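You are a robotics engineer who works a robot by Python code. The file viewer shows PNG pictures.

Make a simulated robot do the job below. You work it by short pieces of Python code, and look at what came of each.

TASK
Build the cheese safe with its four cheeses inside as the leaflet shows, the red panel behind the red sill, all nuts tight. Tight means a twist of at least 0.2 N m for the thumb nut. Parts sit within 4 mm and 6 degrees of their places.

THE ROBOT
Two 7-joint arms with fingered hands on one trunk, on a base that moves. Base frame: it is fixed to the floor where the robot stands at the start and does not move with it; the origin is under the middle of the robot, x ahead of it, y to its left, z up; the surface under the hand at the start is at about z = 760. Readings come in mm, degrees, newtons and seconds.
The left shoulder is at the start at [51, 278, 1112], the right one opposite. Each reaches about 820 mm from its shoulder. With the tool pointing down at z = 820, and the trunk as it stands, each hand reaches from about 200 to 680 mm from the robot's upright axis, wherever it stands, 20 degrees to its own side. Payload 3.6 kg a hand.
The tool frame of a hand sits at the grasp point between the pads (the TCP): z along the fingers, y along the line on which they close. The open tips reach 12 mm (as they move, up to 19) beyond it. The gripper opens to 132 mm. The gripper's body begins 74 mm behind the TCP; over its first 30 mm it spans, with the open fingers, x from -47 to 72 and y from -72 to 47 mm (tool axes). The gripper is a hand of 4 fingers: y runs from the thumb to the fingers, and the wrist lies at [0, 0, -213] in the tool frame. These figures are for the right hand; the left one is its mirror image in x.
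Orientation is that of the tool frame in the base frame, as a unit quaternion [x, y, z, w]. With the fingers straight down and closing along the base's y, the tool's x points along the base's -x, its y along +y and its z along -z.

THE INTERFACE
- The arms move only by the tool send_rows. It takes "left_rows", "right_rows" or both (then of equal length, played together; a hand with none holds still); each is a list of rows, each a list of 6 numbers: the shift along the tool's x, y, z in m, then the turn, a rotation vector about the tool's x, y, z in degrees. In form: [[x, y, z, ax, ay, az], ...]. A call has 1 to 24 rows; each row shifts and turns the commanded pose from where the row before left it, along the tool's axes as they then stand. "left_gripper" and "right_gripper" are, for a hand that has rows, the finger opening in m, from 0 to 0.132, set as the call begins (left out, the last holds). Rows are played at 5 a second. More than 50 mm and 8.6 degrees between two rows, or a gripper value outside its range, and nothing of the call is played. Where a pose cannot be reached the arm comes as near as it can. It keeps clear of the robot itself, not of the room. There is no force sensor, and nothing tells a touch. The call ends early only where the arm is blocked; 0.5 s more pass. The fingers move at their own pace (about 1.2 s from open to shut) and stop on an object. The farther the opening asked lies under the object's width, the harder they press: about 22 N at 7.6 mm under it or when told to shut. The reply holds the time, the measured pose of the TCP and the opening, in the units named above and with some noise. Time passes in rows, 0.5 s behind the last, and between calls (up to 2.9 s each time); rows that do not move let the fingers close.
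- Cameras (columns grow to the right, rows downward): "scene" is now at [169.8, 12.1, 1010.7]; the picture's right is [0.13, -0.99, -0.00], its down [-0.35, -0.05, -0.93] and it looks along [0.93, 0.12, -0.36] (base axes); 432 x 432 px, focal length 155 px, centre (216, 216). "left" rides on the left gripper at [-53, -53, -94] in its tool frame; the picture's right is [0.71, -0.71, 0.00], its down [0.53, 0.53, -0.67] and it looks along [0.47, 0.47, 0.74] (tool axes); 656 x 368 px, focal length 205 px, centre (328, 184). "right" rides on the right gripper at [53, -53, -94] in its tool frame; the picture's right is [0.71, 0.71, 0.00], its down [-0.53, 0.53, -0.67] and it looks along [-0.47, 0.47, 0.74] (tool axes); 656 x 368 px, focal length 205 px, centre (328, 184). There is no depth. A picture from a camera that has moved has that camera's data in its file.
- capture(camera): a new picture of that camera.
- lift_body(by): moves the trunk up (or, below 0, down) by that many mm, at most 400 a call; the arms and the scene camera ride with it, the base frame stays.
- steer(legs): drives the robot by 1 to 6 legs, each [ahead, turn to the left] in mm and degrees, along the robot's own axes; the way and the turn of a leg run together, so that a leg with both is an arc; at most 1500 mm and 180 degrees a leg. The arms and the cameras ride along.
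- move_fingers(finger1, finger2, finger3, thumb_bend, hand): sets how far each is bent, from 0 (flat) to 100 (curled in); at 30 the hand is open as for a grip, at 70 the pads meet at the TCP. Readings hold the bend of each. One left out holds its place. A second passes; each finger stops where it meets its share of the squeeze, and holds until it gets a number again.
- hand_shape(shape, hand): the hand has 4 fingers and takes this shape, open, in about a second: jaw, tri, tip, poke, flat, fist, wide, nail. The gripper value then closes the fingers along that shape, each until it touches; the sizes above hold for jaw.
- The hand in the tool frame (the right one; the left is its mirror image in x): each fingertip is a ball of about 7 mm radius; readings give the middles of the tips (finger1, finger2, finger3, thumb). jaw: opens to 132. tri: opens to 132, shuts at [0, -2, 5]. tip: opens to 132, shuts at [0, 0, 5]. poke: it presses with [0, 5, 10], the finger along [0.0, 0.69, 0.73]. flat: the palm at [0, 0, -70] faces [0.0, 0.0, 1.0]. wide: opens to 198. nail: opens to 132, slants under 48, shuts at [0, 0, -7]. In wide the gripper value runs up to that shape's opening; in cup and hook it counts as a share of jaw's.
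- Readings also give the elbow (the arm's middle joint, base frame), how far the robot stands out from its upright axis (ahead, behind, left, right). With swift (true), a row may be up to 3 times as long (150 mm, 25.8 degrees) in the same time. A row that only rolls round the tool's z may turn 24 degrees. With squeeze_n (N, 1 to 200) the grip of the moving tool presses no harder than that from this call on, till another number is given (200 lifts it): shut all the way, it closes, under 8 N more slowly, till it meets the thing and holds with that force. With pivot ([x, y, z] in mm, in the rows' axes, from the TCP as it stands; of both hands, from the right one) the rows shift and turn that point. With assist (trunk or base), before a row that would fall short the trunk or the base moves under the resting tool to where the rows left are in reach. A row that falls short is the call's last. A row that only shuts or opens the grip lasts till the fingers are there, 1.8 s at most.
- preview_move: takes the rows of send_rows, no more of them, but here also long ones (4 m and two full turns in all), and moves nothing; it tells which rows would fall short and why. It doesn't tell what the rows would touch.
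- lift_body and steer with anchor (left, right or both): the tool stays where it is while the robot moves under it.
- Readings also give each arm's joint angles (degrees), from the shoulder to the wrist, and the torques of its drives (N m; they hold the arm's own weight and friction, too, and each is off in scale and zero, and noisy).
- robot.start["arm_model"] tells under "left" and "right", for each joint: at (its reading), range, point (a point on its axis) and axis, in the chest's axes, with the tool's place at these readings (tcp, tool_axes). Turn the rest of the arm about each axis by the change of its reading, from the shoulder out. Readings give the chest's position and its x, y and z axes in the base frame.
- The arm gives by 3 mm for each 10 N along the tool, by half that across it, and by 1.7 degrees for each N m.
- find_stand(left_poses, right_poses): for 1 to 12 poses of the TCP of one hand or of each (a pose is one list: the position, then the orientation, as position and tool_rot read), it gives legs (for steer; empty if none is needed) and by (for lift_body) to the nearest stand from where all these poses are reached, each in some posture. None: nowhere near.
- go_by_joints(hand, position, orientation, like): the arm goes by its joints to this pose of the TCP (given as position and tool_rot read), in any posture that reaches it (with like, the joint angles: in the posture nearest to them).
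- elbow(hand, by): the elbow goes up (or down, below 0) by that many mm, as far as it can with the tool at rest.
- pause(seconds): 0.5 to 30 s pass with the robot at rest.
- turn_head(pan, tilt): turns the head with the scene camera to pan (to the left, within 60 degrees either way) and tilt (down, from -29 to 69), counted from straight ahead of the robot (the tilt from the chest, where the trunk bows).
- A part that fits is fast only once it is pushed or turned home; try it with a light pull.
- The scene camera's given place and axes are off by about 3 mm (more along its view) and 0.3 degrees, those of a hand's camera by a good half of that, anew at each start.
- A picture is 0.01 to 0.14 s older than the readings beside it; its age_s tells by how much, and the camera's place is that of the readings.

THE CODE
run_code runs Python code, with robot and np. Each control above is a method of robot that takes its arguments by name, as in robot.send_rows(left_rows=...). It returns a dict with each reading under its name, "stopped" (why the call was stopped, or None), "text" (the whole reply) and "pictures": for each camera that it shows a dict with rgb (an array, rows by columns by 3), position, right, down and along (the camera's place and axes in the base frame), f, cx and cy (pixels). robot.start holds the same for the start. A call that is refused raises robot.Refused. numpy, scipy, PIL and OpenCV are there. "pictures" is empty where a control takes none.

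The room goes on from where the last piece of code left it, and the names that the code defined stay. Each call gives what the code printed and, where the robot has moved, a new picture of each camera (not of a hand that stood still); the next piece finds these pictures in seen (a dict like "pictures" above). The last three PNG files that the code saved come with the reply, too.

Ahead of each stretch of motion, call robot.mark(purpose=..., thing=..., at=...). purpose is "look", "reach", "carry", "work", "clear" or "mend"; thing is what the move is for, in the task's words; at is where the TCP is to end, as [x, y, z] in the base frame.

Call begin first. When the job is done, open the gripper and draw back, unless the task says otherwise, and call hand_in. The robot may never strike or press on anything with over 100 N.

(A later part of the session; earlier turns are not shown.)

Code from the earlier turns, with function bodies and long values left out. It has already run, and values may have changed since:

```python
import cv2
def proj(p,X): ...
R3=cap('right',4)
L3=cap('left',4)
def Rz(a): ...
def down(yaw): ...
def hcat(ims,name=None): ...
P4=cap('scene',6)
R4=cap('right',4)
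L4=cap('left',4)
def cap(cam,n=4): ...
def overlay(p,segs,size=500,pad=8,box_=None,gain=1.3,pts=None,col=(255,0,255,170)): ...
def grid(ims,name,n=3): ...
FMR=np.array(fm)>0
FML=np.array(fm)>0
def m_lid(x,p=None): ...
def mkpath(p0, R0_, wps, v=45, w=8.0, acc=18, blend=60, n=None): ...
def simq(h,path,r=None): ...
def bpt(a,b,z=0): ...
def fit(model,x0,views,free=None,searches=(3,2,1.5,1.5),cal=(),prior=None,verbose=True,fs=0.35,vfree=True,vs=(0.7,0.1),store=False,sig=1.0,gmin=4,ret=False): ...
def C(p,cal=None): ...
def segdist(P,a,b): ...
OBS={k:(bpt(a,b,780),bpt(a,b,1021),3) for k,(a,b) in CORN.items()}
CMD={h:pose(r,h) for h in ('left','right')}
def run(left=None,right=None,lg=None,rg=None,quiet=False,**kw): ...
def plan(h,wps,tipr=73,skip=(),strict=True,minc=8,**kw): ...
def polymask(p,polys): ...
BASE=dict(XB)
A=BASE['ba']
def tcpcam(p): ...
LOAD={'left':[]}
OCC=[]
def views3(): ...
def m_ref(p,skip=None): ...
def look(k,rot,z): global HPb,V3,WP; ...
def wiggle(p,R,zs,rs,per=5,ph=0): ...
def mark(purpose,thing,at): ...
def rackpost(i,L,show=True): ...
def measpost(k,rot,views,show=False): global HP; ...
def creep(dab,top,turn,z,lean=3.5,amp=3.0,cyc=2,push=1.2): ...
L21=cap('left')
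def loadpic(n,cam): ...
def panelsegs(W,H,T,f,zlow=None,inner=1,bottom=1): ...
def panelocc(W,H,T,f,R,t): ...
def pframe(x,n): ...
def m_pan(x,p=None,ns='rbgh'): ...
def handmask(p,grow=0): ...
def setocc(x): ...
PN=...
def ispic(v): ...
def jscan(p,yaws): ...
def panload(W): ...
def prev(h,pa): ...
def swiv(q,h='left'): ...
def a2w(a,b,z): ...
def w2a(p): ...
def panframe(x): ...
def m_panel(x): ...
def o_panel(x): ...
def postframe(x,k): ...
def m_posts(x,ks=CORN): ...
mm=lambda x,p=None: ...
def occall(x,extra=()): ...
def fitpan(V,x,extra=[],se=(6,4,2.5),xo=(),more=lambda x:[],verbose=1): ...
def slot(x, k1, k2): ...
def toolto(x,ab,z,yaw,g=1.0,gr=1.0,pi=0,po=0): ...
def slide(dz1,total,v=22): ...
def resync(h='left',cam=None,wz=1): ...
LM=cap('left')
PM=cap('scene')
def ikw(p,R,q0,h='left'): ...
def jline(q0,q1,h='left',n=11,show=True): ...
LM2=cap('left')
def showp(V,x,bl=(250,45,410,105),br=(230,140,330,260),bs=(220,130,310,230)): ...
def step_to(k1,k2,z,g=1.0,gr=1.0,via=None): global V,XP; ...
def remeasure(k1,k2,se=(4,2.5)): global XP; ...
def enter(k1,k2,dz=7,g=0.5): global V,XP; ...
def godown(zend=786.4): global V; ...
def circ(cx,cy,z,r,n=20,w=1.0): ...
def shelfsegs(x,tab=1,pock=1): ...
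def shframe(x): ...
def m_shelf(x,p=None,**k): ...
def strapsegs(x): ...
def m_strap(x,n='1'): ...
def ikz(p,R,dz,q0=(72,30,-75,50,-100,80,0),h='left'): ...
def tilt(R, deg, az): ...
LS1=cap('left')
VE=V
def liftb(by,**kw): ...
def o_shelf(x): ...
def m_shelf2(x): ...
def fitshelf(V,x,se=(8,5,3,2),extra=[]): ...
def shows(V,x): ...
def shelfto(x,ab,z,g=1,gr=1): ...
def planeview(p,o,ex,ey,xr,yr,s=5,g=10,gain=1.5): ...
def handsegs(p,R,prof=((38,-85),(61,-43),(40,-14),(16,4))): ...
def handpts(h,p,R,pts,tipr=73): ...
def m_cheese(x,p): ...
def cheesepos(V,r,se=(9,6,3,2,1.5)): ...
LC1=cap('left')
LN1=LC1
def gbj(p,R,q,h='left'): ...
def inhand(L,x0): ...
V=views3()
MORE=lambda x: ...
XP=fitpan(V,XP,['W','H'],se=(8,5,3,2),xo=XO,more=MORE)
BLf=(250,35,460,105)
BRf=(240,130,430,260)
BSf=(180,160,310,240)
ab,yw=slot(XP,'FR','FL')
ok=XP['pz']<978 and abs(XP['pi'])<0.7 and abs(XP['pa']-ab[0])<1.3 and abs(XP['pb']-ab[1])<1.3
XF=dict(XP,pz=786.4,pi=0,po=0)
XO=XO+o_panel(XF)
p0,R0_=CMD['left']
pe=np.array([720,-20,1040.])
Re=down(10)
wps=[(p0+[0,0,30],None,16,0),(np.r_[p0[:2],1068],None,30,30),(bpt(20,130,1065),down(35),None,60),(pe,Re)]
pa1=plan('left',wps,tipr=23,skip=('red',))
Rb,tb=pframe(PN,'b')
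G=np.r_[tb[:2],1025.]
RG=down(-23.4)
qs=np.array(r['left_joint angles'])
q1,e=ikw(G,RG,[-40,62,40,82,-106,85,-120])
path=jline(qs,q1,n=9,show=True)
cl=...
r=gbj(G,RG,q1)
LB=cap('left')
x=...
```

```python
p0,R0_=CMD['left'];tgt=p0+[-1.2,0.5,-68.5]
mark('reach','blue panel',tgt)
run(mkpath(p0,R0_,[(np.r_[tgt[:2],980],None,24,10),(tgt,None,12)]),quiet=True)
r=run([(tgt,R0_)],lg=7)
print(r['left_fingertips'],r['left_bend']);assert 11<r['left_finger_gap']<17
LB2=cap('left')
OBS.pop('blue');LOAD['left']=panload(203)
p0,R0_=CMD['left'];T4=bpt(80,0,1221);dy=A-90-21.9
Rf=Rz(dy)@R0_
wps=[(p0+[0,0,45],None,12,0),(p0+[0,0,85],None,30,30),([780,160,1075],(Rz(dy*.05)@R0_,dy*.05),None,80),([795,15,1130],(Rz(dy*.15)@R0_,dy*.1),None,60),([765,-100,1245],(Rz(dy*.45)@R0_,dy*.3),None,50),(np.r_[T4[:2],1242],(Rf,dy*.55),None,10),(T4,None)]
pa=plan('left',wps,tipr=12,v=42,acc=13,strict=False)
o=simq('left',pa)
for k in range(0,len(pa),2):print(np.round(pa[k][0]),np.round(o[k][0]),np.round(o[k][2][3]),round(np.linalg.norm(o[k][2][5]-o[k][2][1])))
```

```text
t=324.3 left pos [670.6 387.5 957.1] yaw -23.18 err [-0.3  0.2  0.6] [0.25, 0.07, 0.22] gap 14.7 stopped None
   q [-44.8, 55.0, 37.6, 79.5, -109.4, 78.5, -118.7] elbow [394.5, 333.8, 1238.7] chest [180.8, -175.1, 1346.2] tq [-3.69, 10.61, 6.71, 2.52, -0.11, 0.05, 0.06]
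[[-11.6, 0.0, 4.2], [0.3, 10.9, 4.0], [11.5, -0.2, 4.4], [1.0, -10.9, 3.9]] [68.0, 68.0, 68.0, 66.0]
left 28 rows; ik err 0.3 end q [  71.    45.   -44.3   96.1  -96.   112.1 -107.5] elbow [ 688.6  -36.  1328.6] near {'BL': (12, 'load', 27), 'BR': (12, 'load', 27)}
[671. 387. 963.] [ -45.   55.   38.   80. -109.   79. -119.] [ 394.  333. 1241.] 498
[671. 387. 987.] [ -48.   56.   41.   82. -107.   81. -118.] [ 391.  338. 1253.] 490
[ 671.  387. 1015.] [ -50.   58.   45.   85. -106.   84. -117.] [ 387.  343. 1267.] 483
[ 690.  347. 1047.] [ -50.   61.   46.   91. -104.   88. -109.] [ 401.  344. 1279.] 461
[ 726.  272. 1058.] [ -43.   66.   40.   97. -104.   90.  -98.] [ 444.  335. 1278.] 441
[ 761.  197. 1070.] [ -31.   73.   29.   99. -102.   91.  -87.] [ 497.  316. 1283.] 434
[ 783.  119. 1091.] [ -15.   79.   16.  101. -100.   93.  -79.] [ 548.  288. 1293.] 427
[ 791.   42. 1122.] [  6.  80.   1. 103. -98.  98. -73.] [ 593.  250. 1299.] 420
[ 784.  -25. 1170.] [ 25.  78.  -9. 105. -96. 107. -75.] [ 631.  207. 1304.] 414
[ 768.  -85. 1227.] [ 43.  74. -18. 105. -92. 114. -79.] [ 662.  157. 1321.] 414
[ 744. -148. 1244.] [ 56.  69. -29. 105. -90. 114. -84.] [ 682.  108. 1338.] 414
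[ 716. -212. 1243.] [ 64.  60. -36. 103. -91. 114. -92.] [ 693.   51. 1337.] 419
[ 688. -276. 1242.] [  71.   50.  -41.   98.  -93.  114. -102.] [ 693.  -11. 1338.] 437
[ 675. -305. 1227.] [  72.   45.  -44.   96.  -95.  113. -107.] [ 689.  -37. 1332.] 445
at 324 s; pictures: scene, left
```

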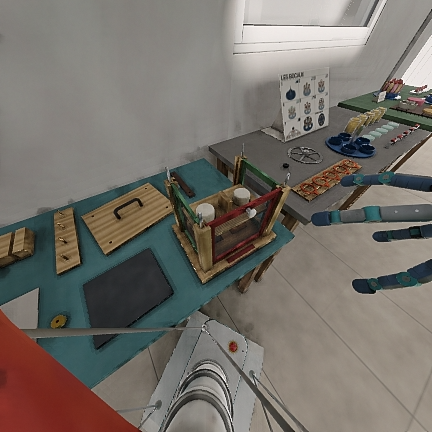

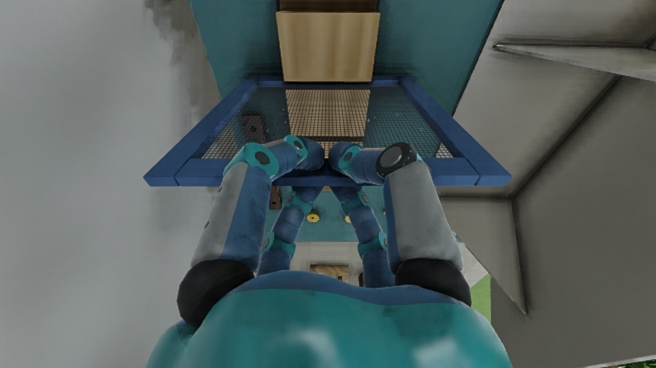

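```python
mark('carry','blue panel',T4)
run(pa[:5],quiet=True);r=run(pa[5:])
V=views3()
XP=dict(XP,pa=77,pb=0,pz=1035,py=-90,pi=0,po=-0.8,W=203.6,lp=0)
XP=fitpan(V,XP,['W'],se=(8,5,3,2),xo=XO,more=MORE)
print(slot(XP,'BL','BR'))
hcat([overlay(V[0],mm(XP),size=900,box_=(130,0,530,220)),overlay(V[1],mm(XP),size=640,box_=(140,20,320,290))],'a.png')
BLf=(225,35,435,105);BRf=(240,140,430,270);BSf=(150,130,270,210)
showp(V,XP,BLf,BRf,BSf)
```

```text
t=331.0 left pos [ 673.4 -305.  1220.4] yaw -116.40 err [-2.   0.3 -0.6] [0.19, 0.12, 0.09] gap 14.9 stopped None
   q [80.8, 51.8, -60.3, 97.0, -86.2, 100.1, -106.6] elbow [692.8, -19.5, 1383.9] chest [180.9, -174.8, 1348.3] tq [13.74, 4.74, 7.34, 0.92, -0.21, -0.01, 0.04]
pa=68.85(0.79), pb=3.16(0.70), pz=1034.66(0.45), py=-90.61(0.48), pi=0.85(0.23), po=-3.72(0.32), W=203.91(0.63), FLa=0.33(0.55), FLb=-0.86(0.44), FLa0=0.01(0.35), FLb0=-0.17(0.32), FLy=0.23(0.76), BLa=0.37(0.45), BLb=-0.04(0.42), BLa0=-0.03(0.38), BLb0=-0.08(0.36), BLy=-0.04(0.77), BRa=0.32(0.45), BRb=0.28(0.39), BRa0=0.06(0.38), BRb0=0.05(0.38), BRy=-0.55(0.73), FRa=0.25(0.56), FRb=-0.19(0.39), FRa0=-0.15(0.36), FRb0=0.18(0.28), FRy=-0.74(0.72), ph=981.30(0.30)
  res [(482, 0.24), (720, 0.23), (1282, 0.24)]
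(array([80.3,  0.1]), np.float64(-90.01383819889057))
at 331 s; pictures: scene, left, a.png, b.png, c.png
```

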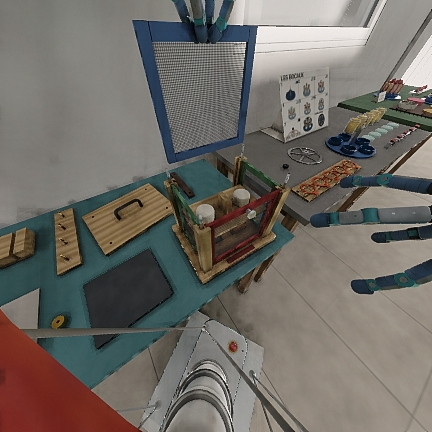

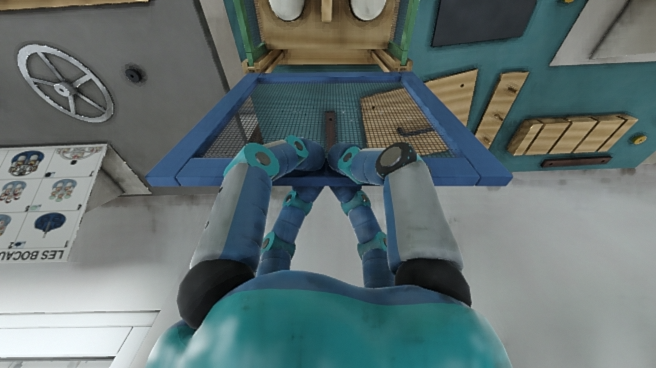

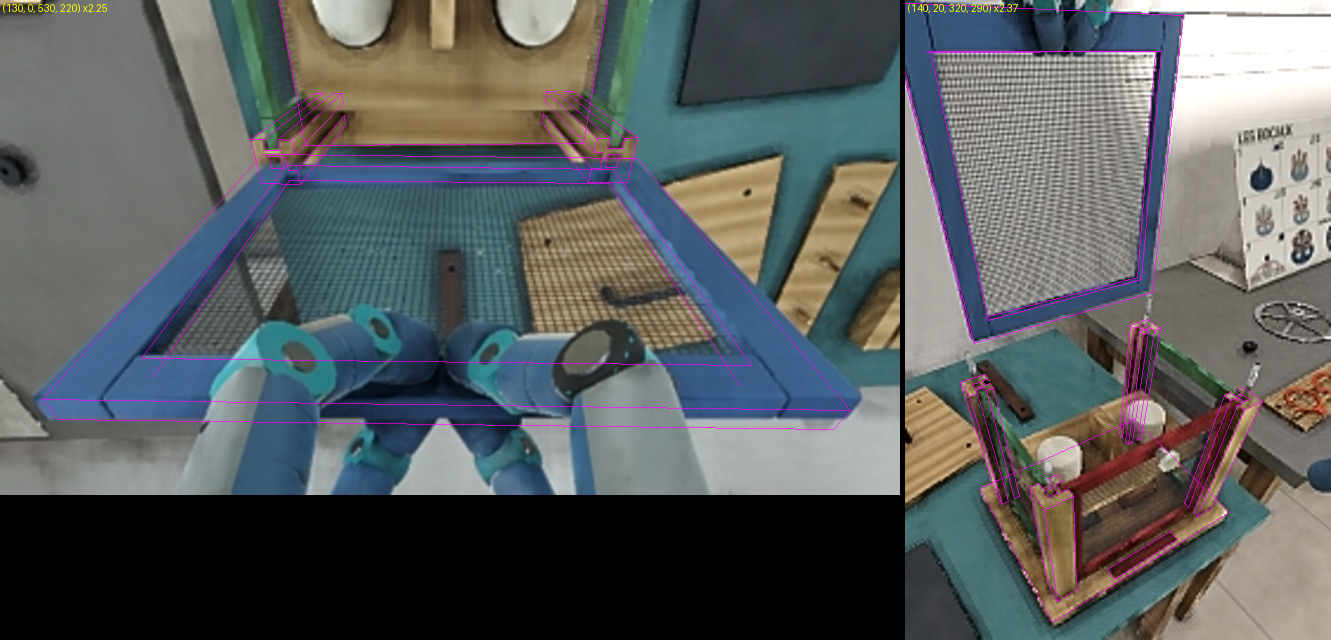

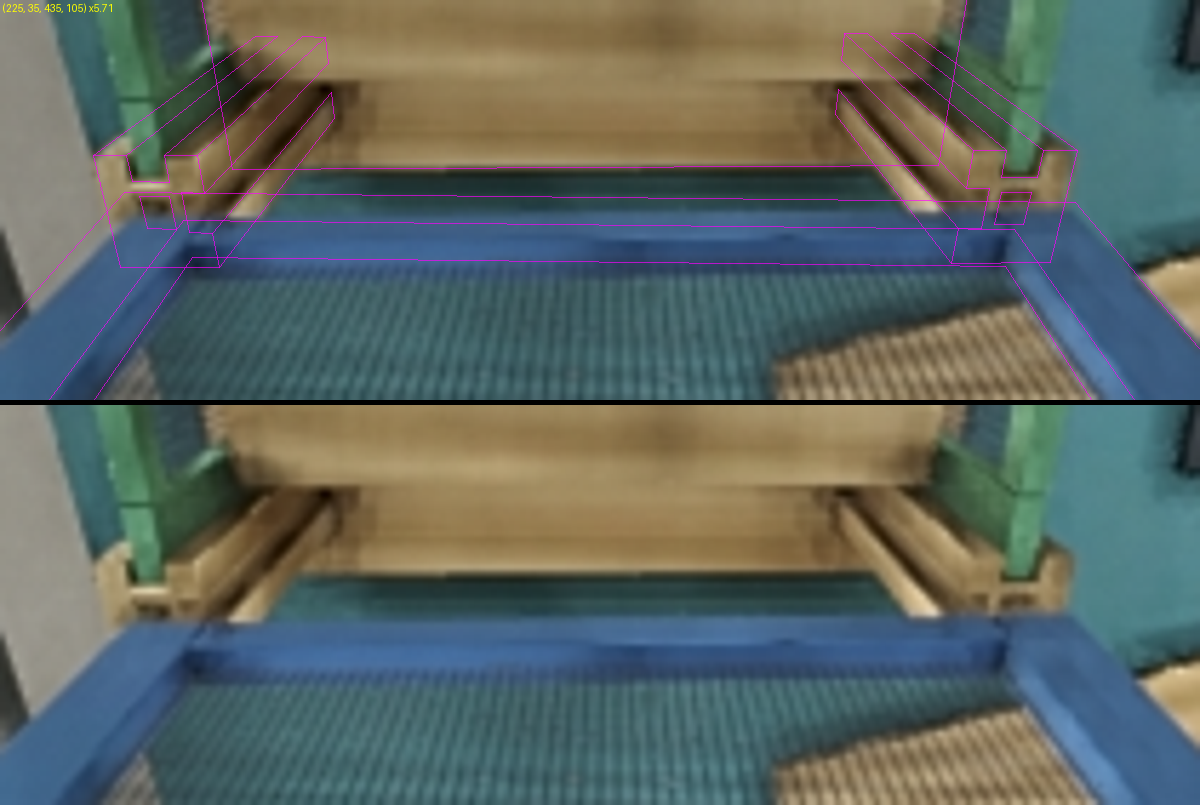

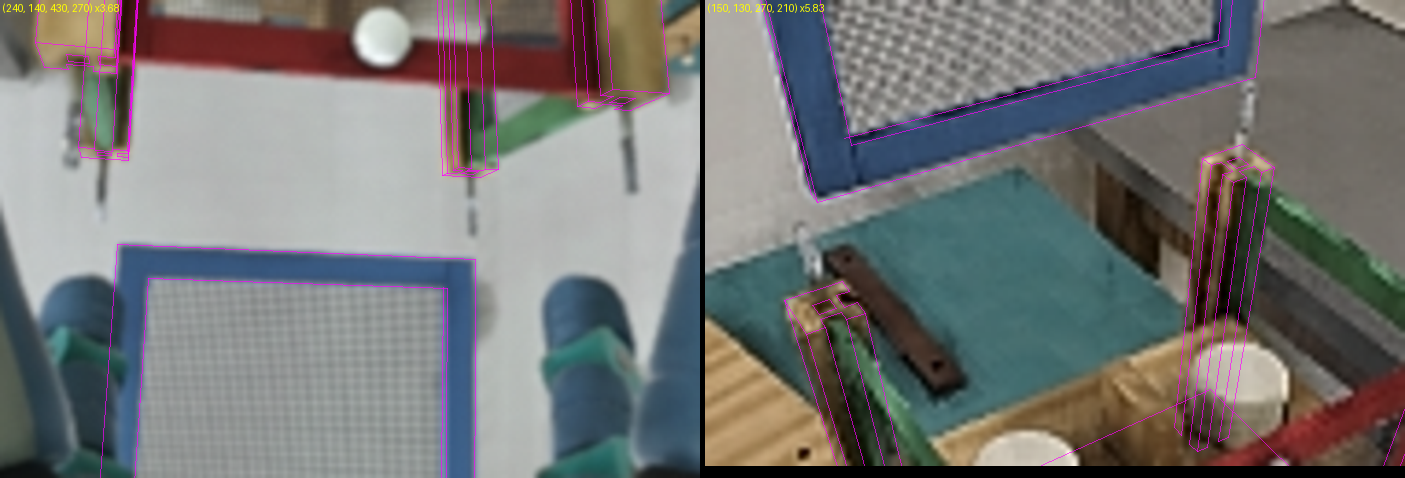

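```python
FMC=polymask(V[0],[[(215,178),(240,140),(288,131),(322,138),(345,138),(400,139),(422,158),(445,200),(475,300),(520,368),(135,368),(172,295),(195,225)]])
_v3=views3
def views3b():
    L=cap('left');P=cap('scene');R=cap('right');L['mask']=FMC;R['mask']=FMR
    pt,Rt=tcpcam(L);U=proj(C(P),np.array([pt+Rt@[a,b,z] for a,b in ((1,0),(0,1),(-1,0),(0,-1)) for a,b,z in ((a*24,b*24,13),(a*56,b*56,-36),(a*55,b*55,-200))]))
    hull=cv2.convexHull(U.astype(np.float32))[:,0]
    P['mask']=polymask(P,[[tuple(h) for h in hull],[(305,165),(432,165),(432,300),(305,300)]]);return [L,P,R]
views3=views3b
V=views3()
XP=dict(XP,pa=76,pb=0,pz=1035,py=-89.5,pi=0,po=-0.8,W=203.6,lp=0)
XP=fitpan(V,XP,['W'],se=(6,4,3,2),xo=XO,more=MORE)
print(slot(XP,'BL','BR'))
hcat([overlay(V[0],mm(XP),size=900,box_=(130,0,530,220)),overlay(V[1],mm(XP),size=640,box_=(120,10,320,290))],'a.png')
showp(V,XP,BLf,BRf,BSf)
```

```text
pa=72.15(0.31), pb=2.65(0.31), pz=1034.66(0.34), py=-89.47(0.11), pi=0.98(0.09), po=-1.89(0.10), W=204.39(0.33), FLa=0.25(0.52), FLb=-0.83(0.42), FLa0=-0.00(0.35), FLb0=-0.15(0.32), FLy=0.20(0.76), BLa=0.38(0.42), BLb=-0.10(0.39), BLa0=-0.03(0.37), BLb0=-0.08(0.36), BLy=-0.00(0.76), BRa=0.53(0.43), BRb=0.27(0.36), BRa0=0.09(0.38), BRb0=0.05(0.38), BRy=-0.55(0.73), FRa=0.09(0.53), FRb=-0.23(0.37), FRa0=-0.17(0.35), FRb0=0.18(0.28), FRy=-0.74(0.72), ph=981.33(0.30)
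  res [(1348, 0.24), (1412, 0.2), (1335, 0.22)]
(array([80.5,  0.1]), np.float64(-89.96292527339021))
at 331 s; pictures: a.png, b.png, c.png
```

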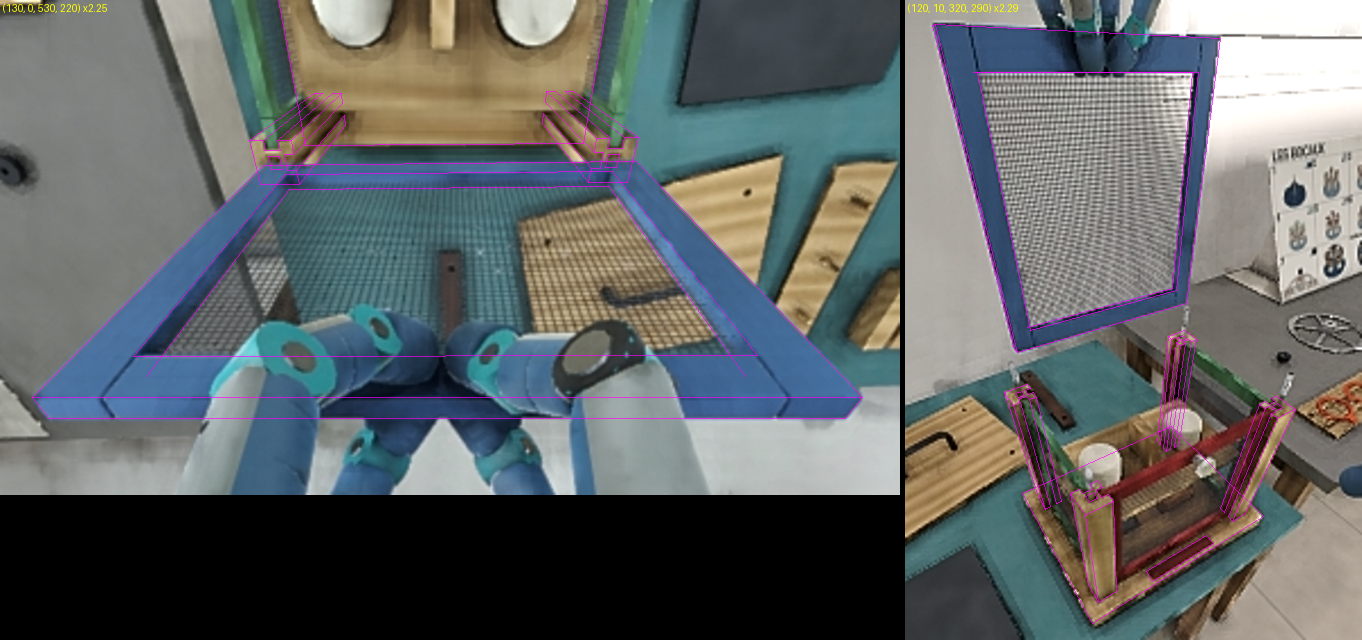

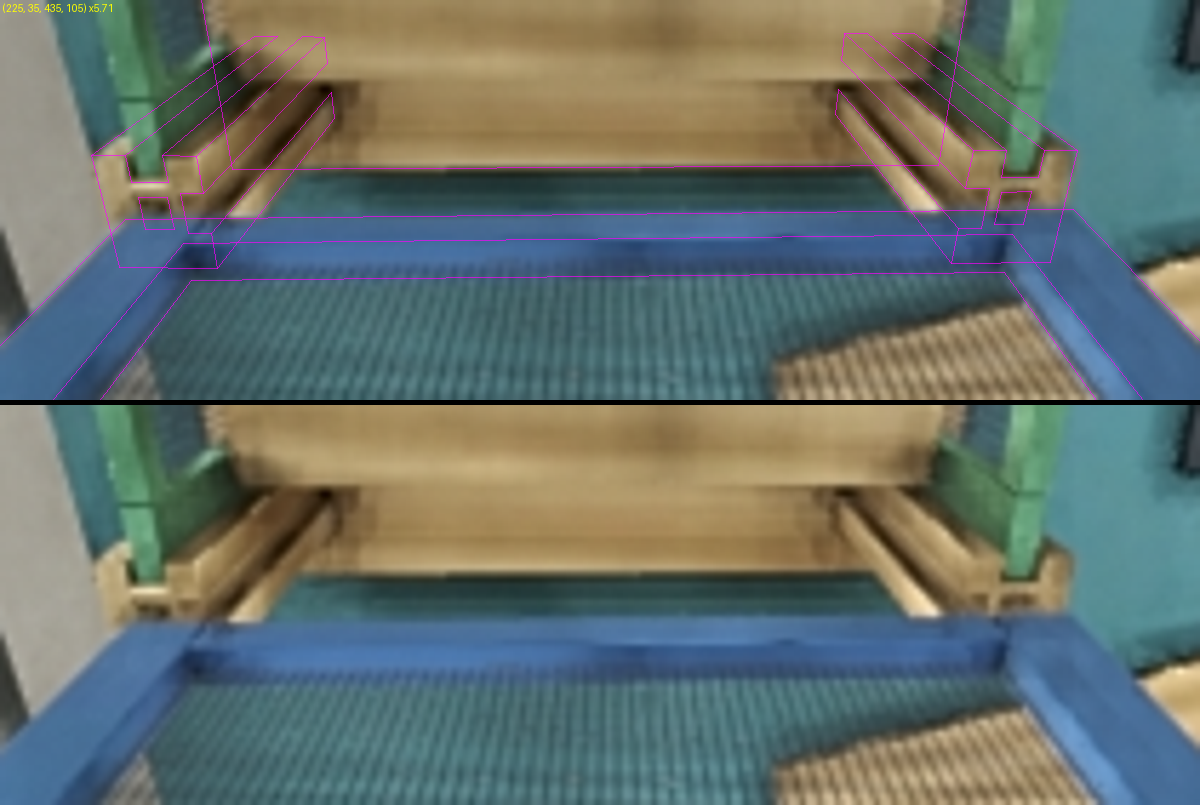

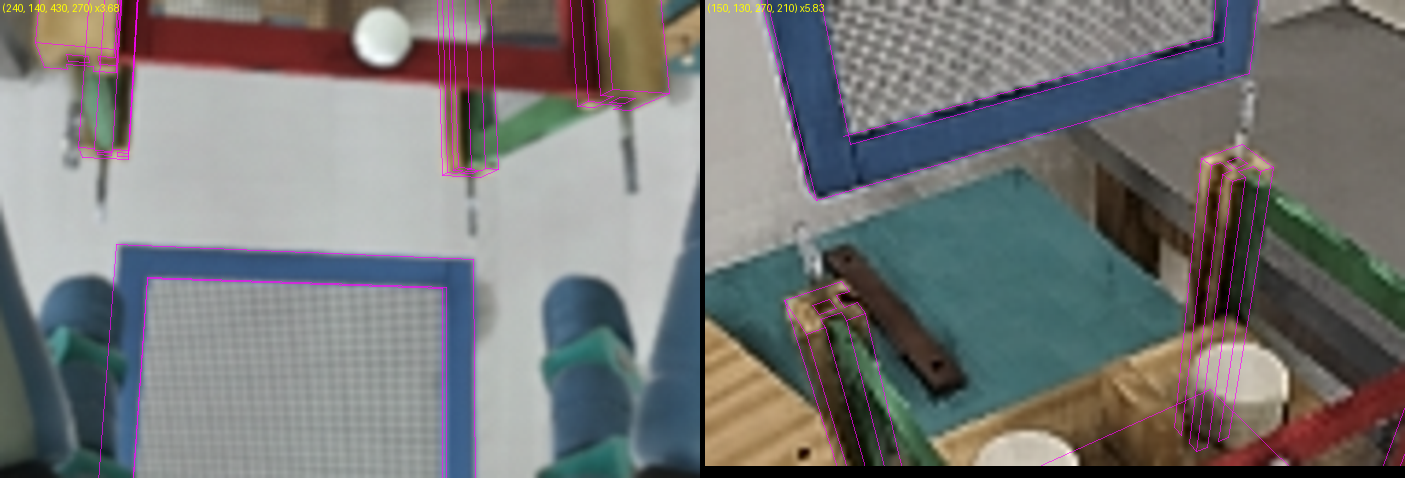

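```python
XP.update(W=203.9)
V4hi=V
step_to('BL','BR',987,g=0.92,gr=0.85,via=1027)
showp(V,XP,BLf,(240,120,430,230),BSf)
```

```text
t=332.7 left pos [ 677.2 -304.8 1174.1] yaw -117.08 err [-0.3 -0.6  0.6] [0.02, 0.02, -0.16] gap 14.9 stopped None
   q [76.5, 51.4, -62.9, 99.1, -92.0, 95.5, -106.6] elbow [695.8, -17.1, 1362.5] chest [181.0, -174.6, 1348.3] tq [13.52, 4.94, 7.36, 1.11, -0.22, 0.04, 0.03]
{'pa': 80.86, 'pb': -1.3, 'pz': 987.36, 'py': -90.03, 'pi': 0.01, 'po': -0.42} slot [80.5  0.1] 270.01 off [ 0.3 -1.4] span 219.86
at 333 s; pictures: scene, left, b.png, c.png
```

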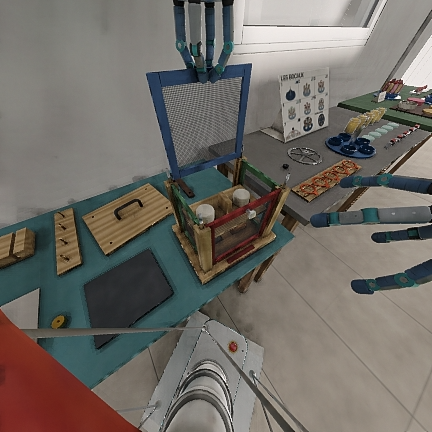

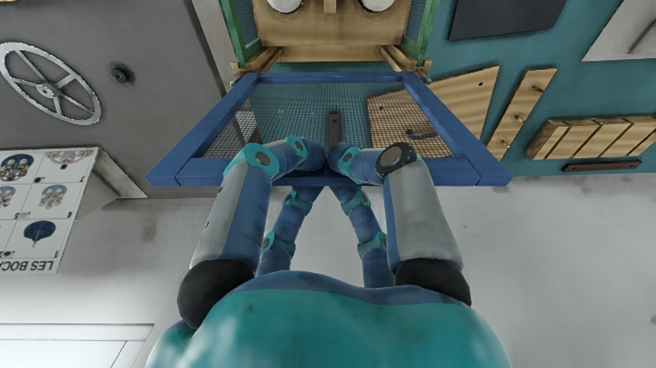

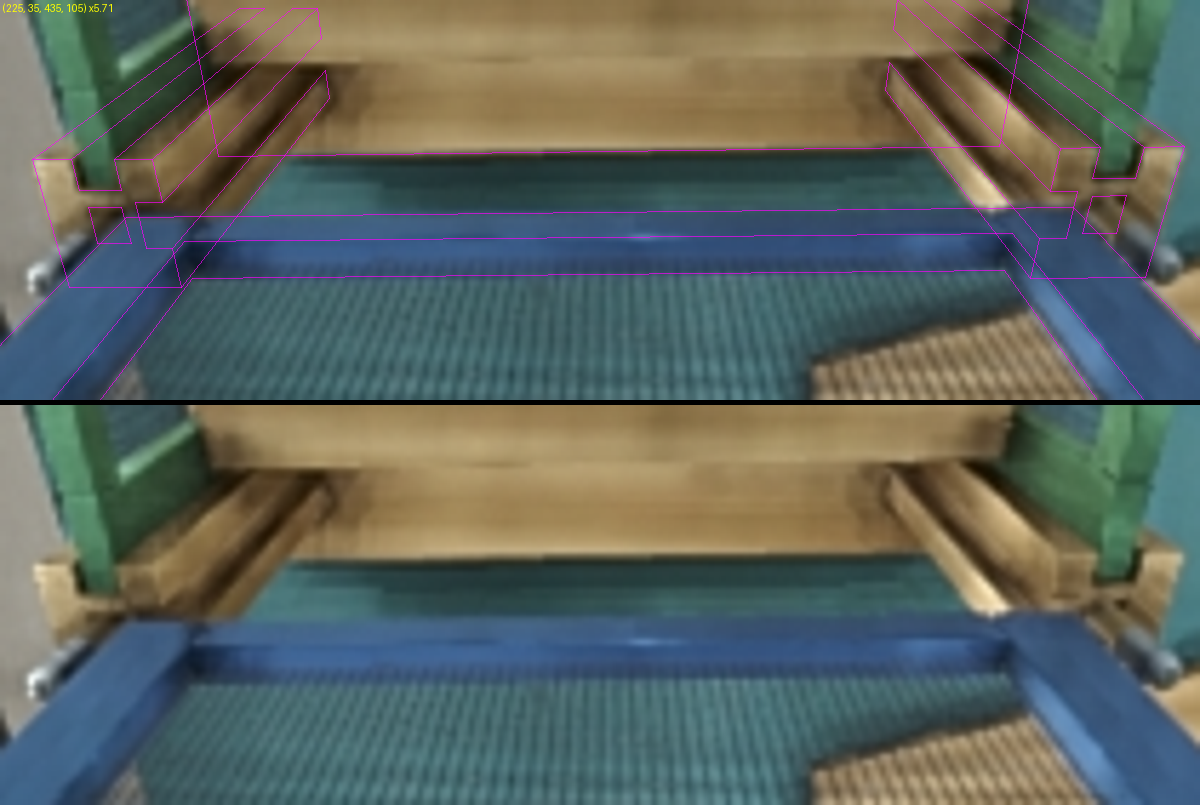

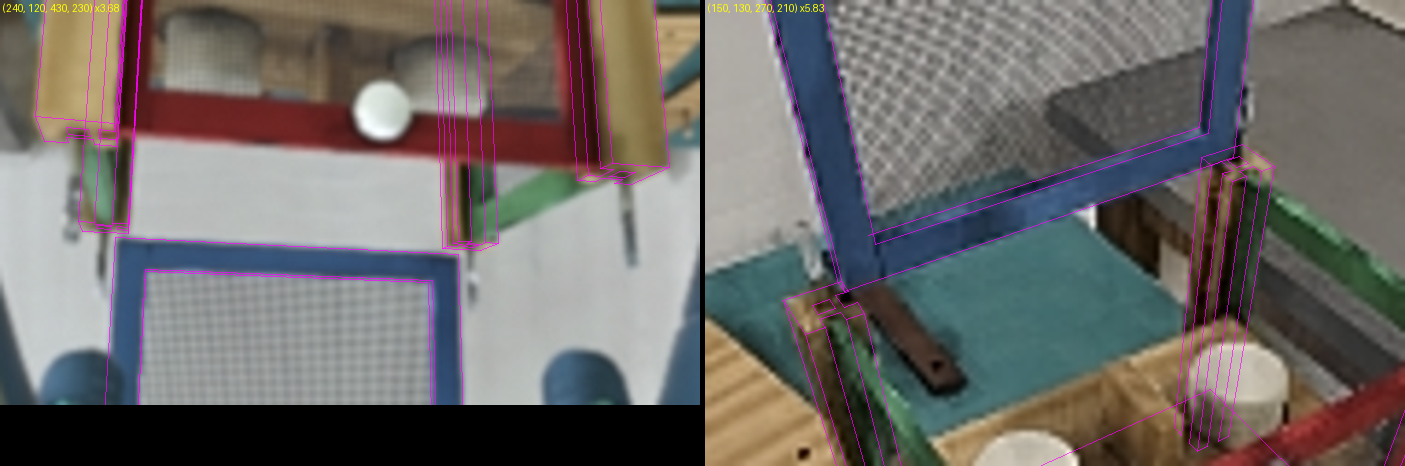

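```python
step_to('BL','BR',983.4,g=0.8,gr=0)
showp(V,XP,BLf,(240,120,430,230),BSf)
```

```text
t=333.6 left pos [ 677.6 -302.8 1170.8] yaw -117.08 err [0.7 0.5 1.3] [0.02, 0.02, -0.16] gap 14.6 stopped None
   q [76.0, 51.8, -63.1, 99.7, -92.3, 95.1, -106.5] elbow [695.8, -14.3, 1359.0] chest [181.1, -174.5, 1348.3] tq [14.04, 3.86, 7.35, 0.68, -0.22, 0.03, 0.02]
{'pa': 81.75, 'pb': 0.49, 'pz': 983.17, 'py': -89.97, 'pi': -0.3, 'po': -0.43} slot [80.5  0.3] 269.94 off [1.2 0.2] span 219.64
at 334 s; pictures: scene, left, b.png, c.png
```

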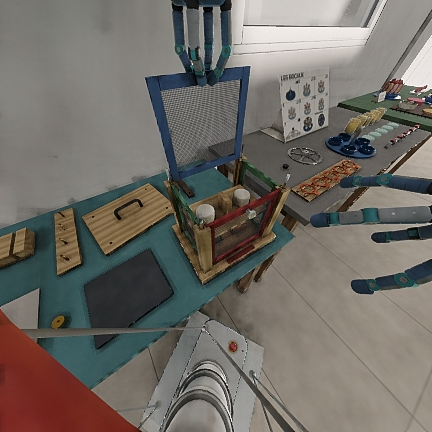

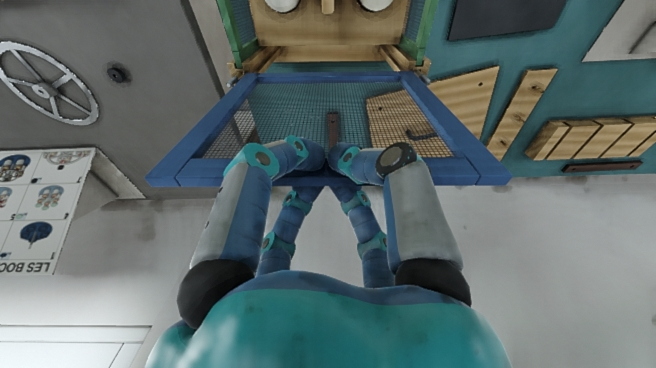

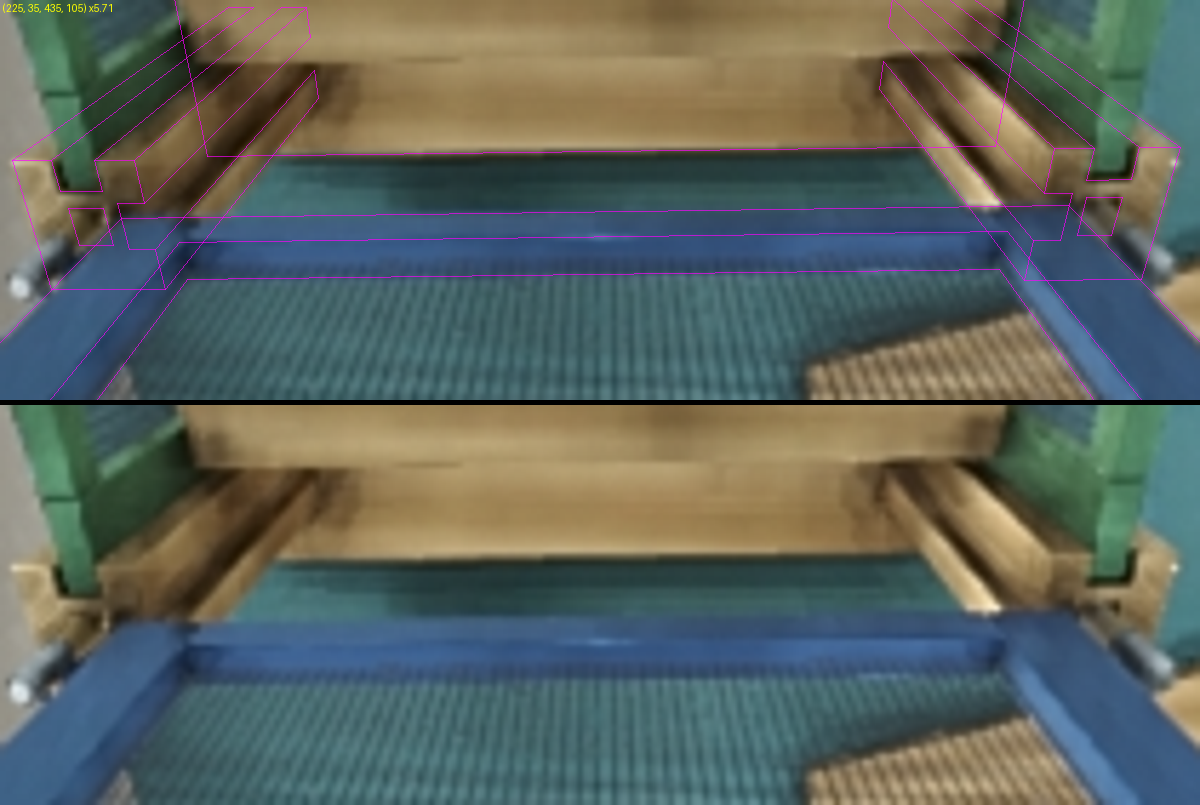

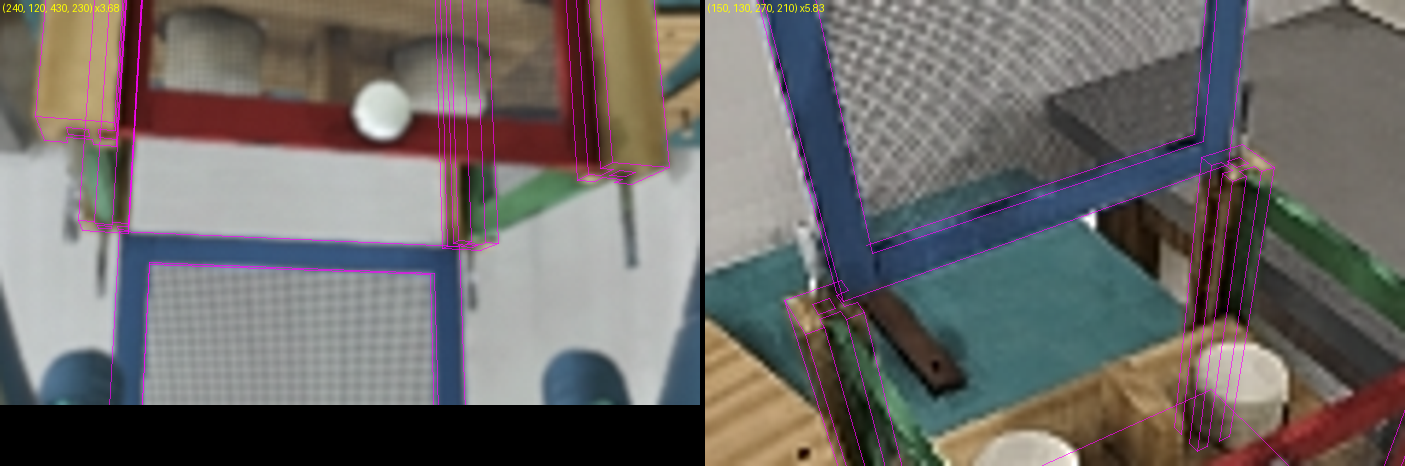

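```python
ab,yw=slot(XP,'BL','BR');pA,RA=toolto(XP,ab,XP['pz'],yw,g=0.8,gr=0)
mark('carry','blue panel',CMD['left'][0]-[0,0,196])
run([(pA-[0,0,d],RA) for d in (0,0.5,2,4,6)])
V=views3();XP.update(pz=XP['pz']-6,pa=ab[0]);remeasure('BL','BR')
showp(V,XP,BLf,(240,120,430,230),BSf)
```

```text
t=335.1 left pos [ 676.1 -303.  1163.7] yaw -117.08 err [0.1 0.7 0.2] [0.02, 0.02, -0.16] gap 14.2 stopped None
   q [75.5, 51.5, -63.4, 99.9, -92.8, 94.6, -106.2] elbow [692.7, -14.4, 1356.0] chest [181.1, -174.6, 1348.3] tq [14.18, 4.52, 7.45, 1.04, -0.18, 0.05, 0.02]
{'pa': 79.95, 'pb': 0.03, 'pz': 977.23, 'py': -90.01, 'pi': -0.51, 'po': -0.42} slot [80.5  0.3] 269.94 off [-0.6 -0.3] span 219.63
at 335 s; pictures: scene, left, b.png, c.png
```

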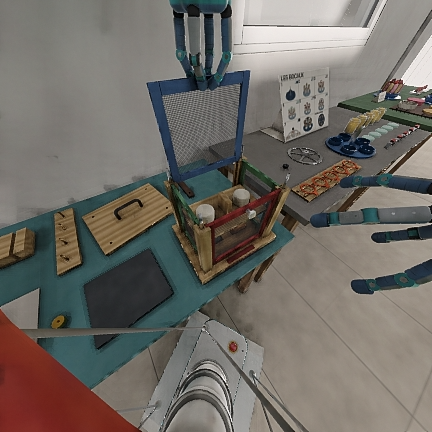

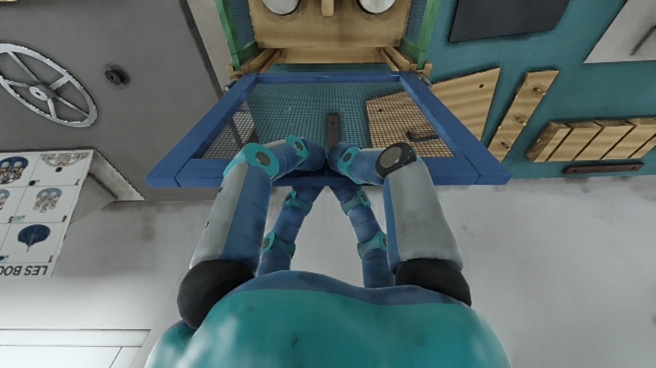

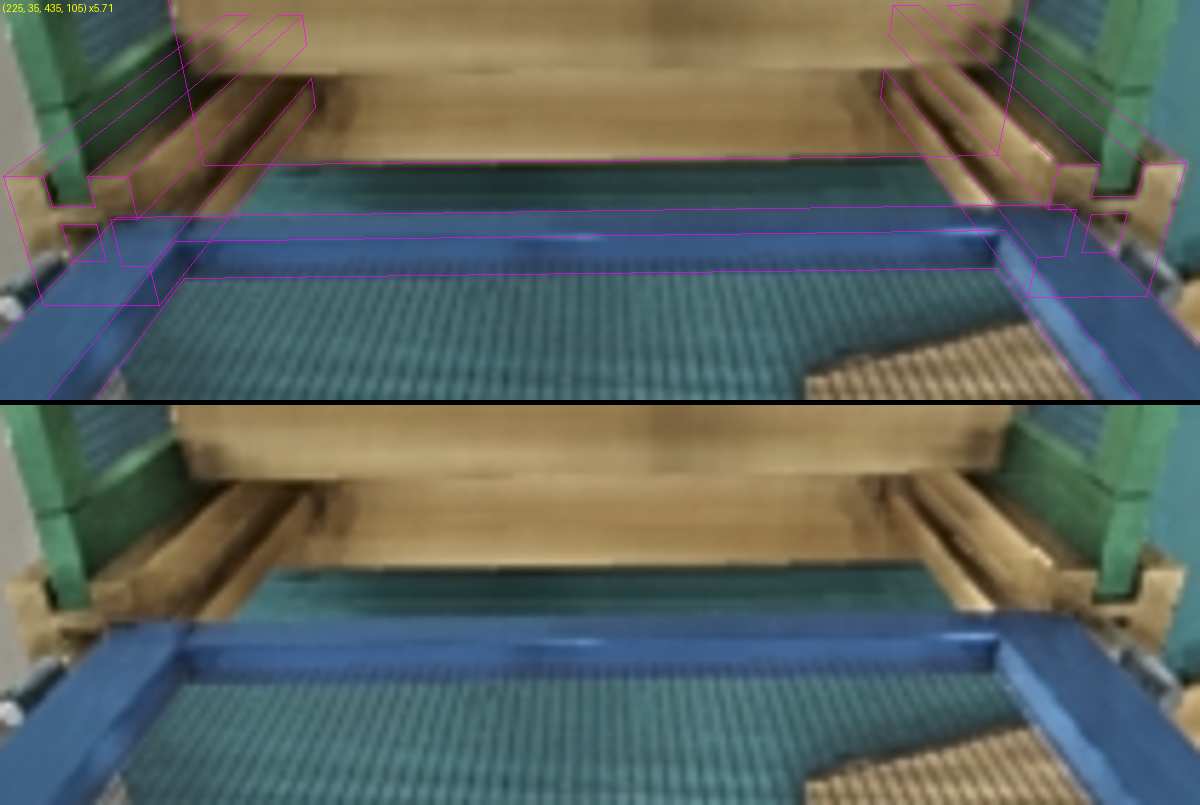

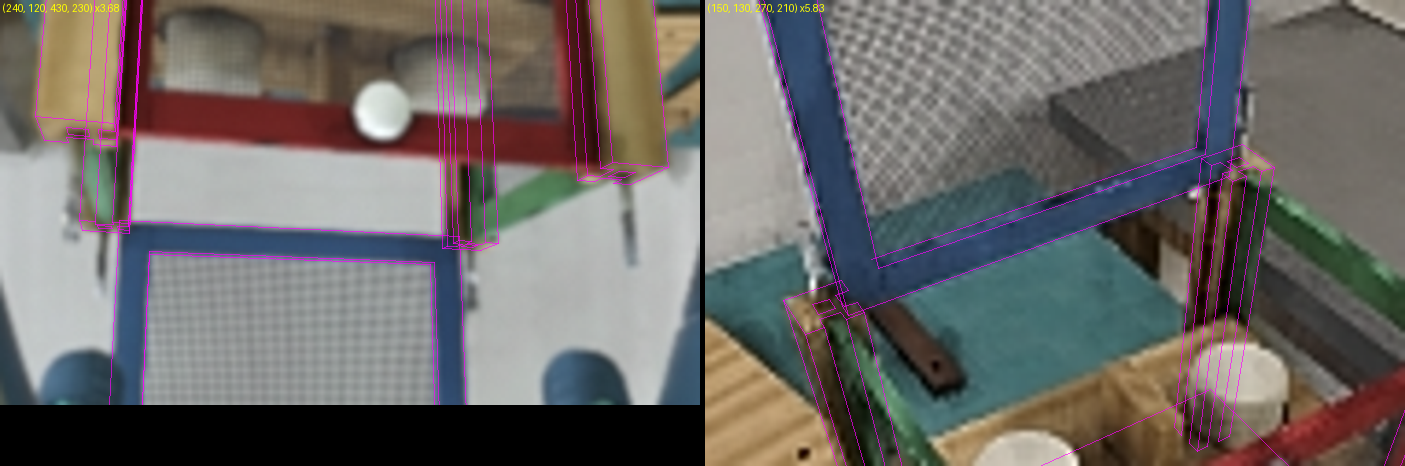

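```python
ab,yw=slot(XP,'BL','BR');pA,RA=toolto(XP,ab,XP['pz']-10,yw,g=0.5,gr=0.7)
run(mkpath(*CMD['left'],[(pA,RA,4)],acc=4))
V=views3();XP.update(pz=XP['pz']-10,pi=-0.15,po=-0.1);remeasure('BL','BR')
ok=XP['pz']<969.5 and abs(XP['pi'])<0.7
if ok:
    godown(786.6);remeasure('BL','BR')
    hcat([overlay(V[2],mm(XP),size=700,box_=(230,0,450,220)),overlay(V[1],mm(XP),size=700,box_=(150,130,310,290))],'c.png')
else: showp(V,XP,BLf,(240,120,430,230),BSf)
```

```text
t=336.4 left pos [ 676.4 -305.  1153.8] yaw -116.93 err [ 0.7 -0.1  0.2] [0.25, 0.19, 0.04] gap 14.3 stopped None
   q [74.9, 50.7, -64.2, 99.2, -93.8, 94.2, -106.4] elbow [697.0, -15.2, 1349.4] chest [181.1, -174.5, 1348.3] tq [14.02, 4.04, 7.51, 0.91, -0.22, 0.04, 0.02]
{'pa': 81.18, 'pb': 0.0, 'pz': 966.9, 'py': -89.99, 'pi': -0.03, 'po': -0.12} slot [80.7  0.1] 270.07 off [ 0.5 -0.1] span 219.77
t=339.7 left pos [ 675.1 -303.9  974.7] yaw -116.93 err [-0.6  1.   1.4] [0.25, 0.19, 0.04] gap 14.4 stopped None
   q [60.9, 42.5, -74.0, 89.5, -109.3, 77.8, -109.4] elbow [676.3, -25.0, 1259.9] chest [181.1, -174.6, 1348.3] tq [13.95, 4.44, 6.89, 2.26, -0.18, 0.07, 0.04]
{'pa': 81.88, 'pb': -0.37, 'pz': 788.64, 'py': -90.0, 'pi': -0.23, 'po': 0.36} slot [80.5  0.1] 270.13 off [ 1.3 -0.5] span 220.2
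at 340 s; pictures: scene, left, c.png
```

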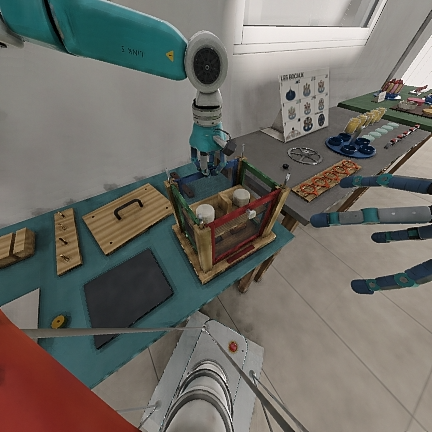

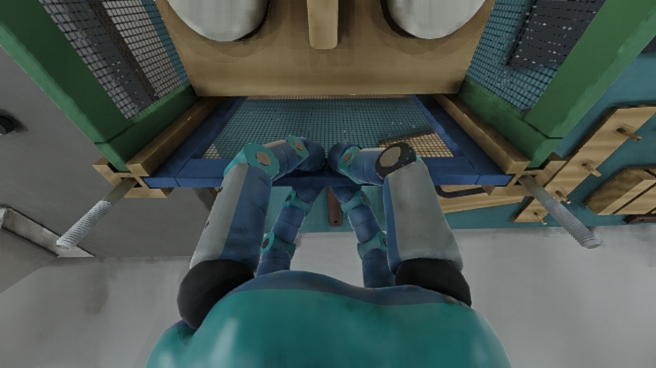

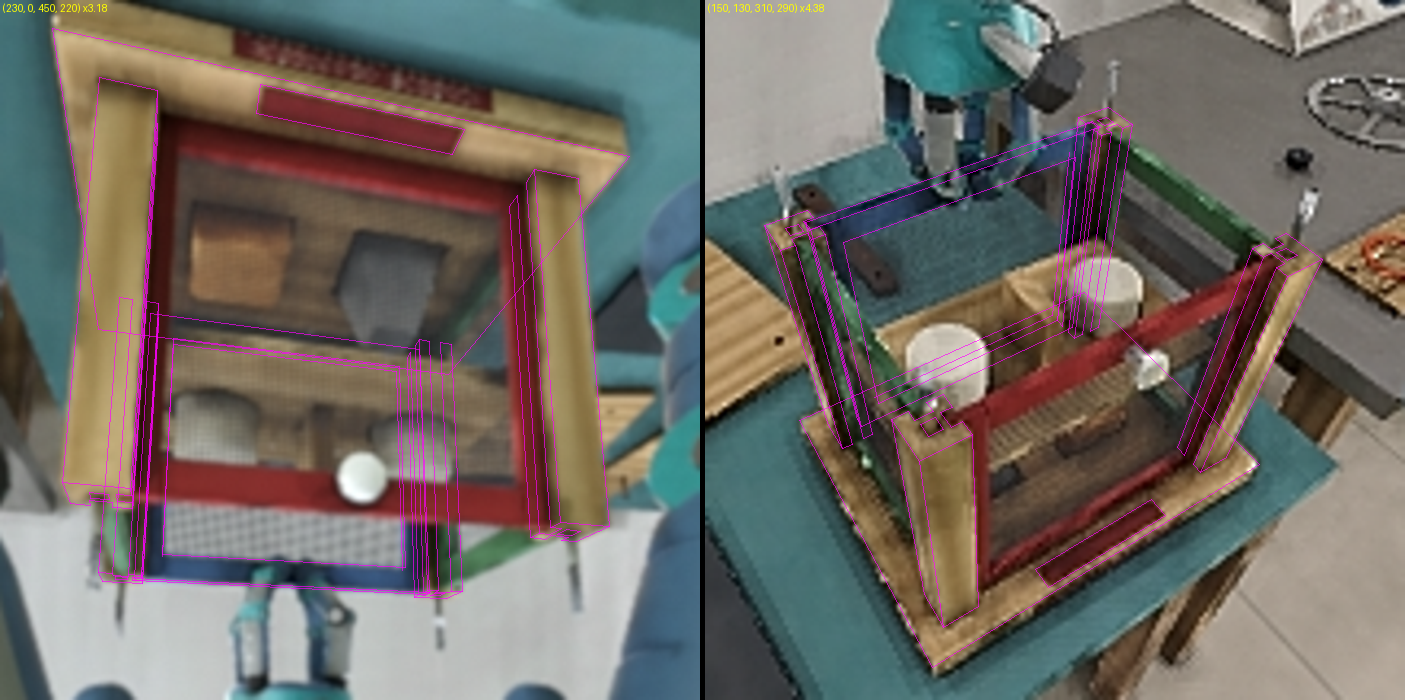

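```python
VBl=V
hc=np.array([772.4,-10.5,795])
ims=[]
for q in [LM,LM2,PM,LS1,VE[1],L3,R3,R4,L4,L21,P4,LN1,LC1,V4hi[0]]:
    pc=C(q)
    if (hc-pc['position'])@pc['along']<20:continue
    u,v=proj(pc,hc)
    if not(0<u<q['rgb'].shape[1] and 0<v<q['rgb'].shape[0]):continue
    hw=int(75*pc['f']/((hc-pc['position'])@pc['along']))+2
    ims.append(overlay(q,m_lid(BASE),size=400,box_=(int(u-hw),int(v-hw),int(u+hw),int(v+hw)),pts=[hc],gain=1.6));print(np.round(pc['position']),round(u),round(v))
grid(ims,'a.png',4)
```

```text
[ 849.   56. 1275.] 352 57
[ 843.  -57. 1294.] 309 46
[ 316. -241. 1220.] 128 208
[ 883. -369. 1161.] 310 260
[ 316. -241. 1223.] 128 208
[ 301.  -78. 1387.] 244 151
[ 370. -421. 1386.] 427 167
[ 700. -250. 1406.] 294 103
[ 316. -240. 1220.] 129 208
[441.  -1. 925.] 225 302
[441.  -1. 925.] 225 302
[ 601. -330. 1315.] 418 129
at 340 s; pictures: a.png
```

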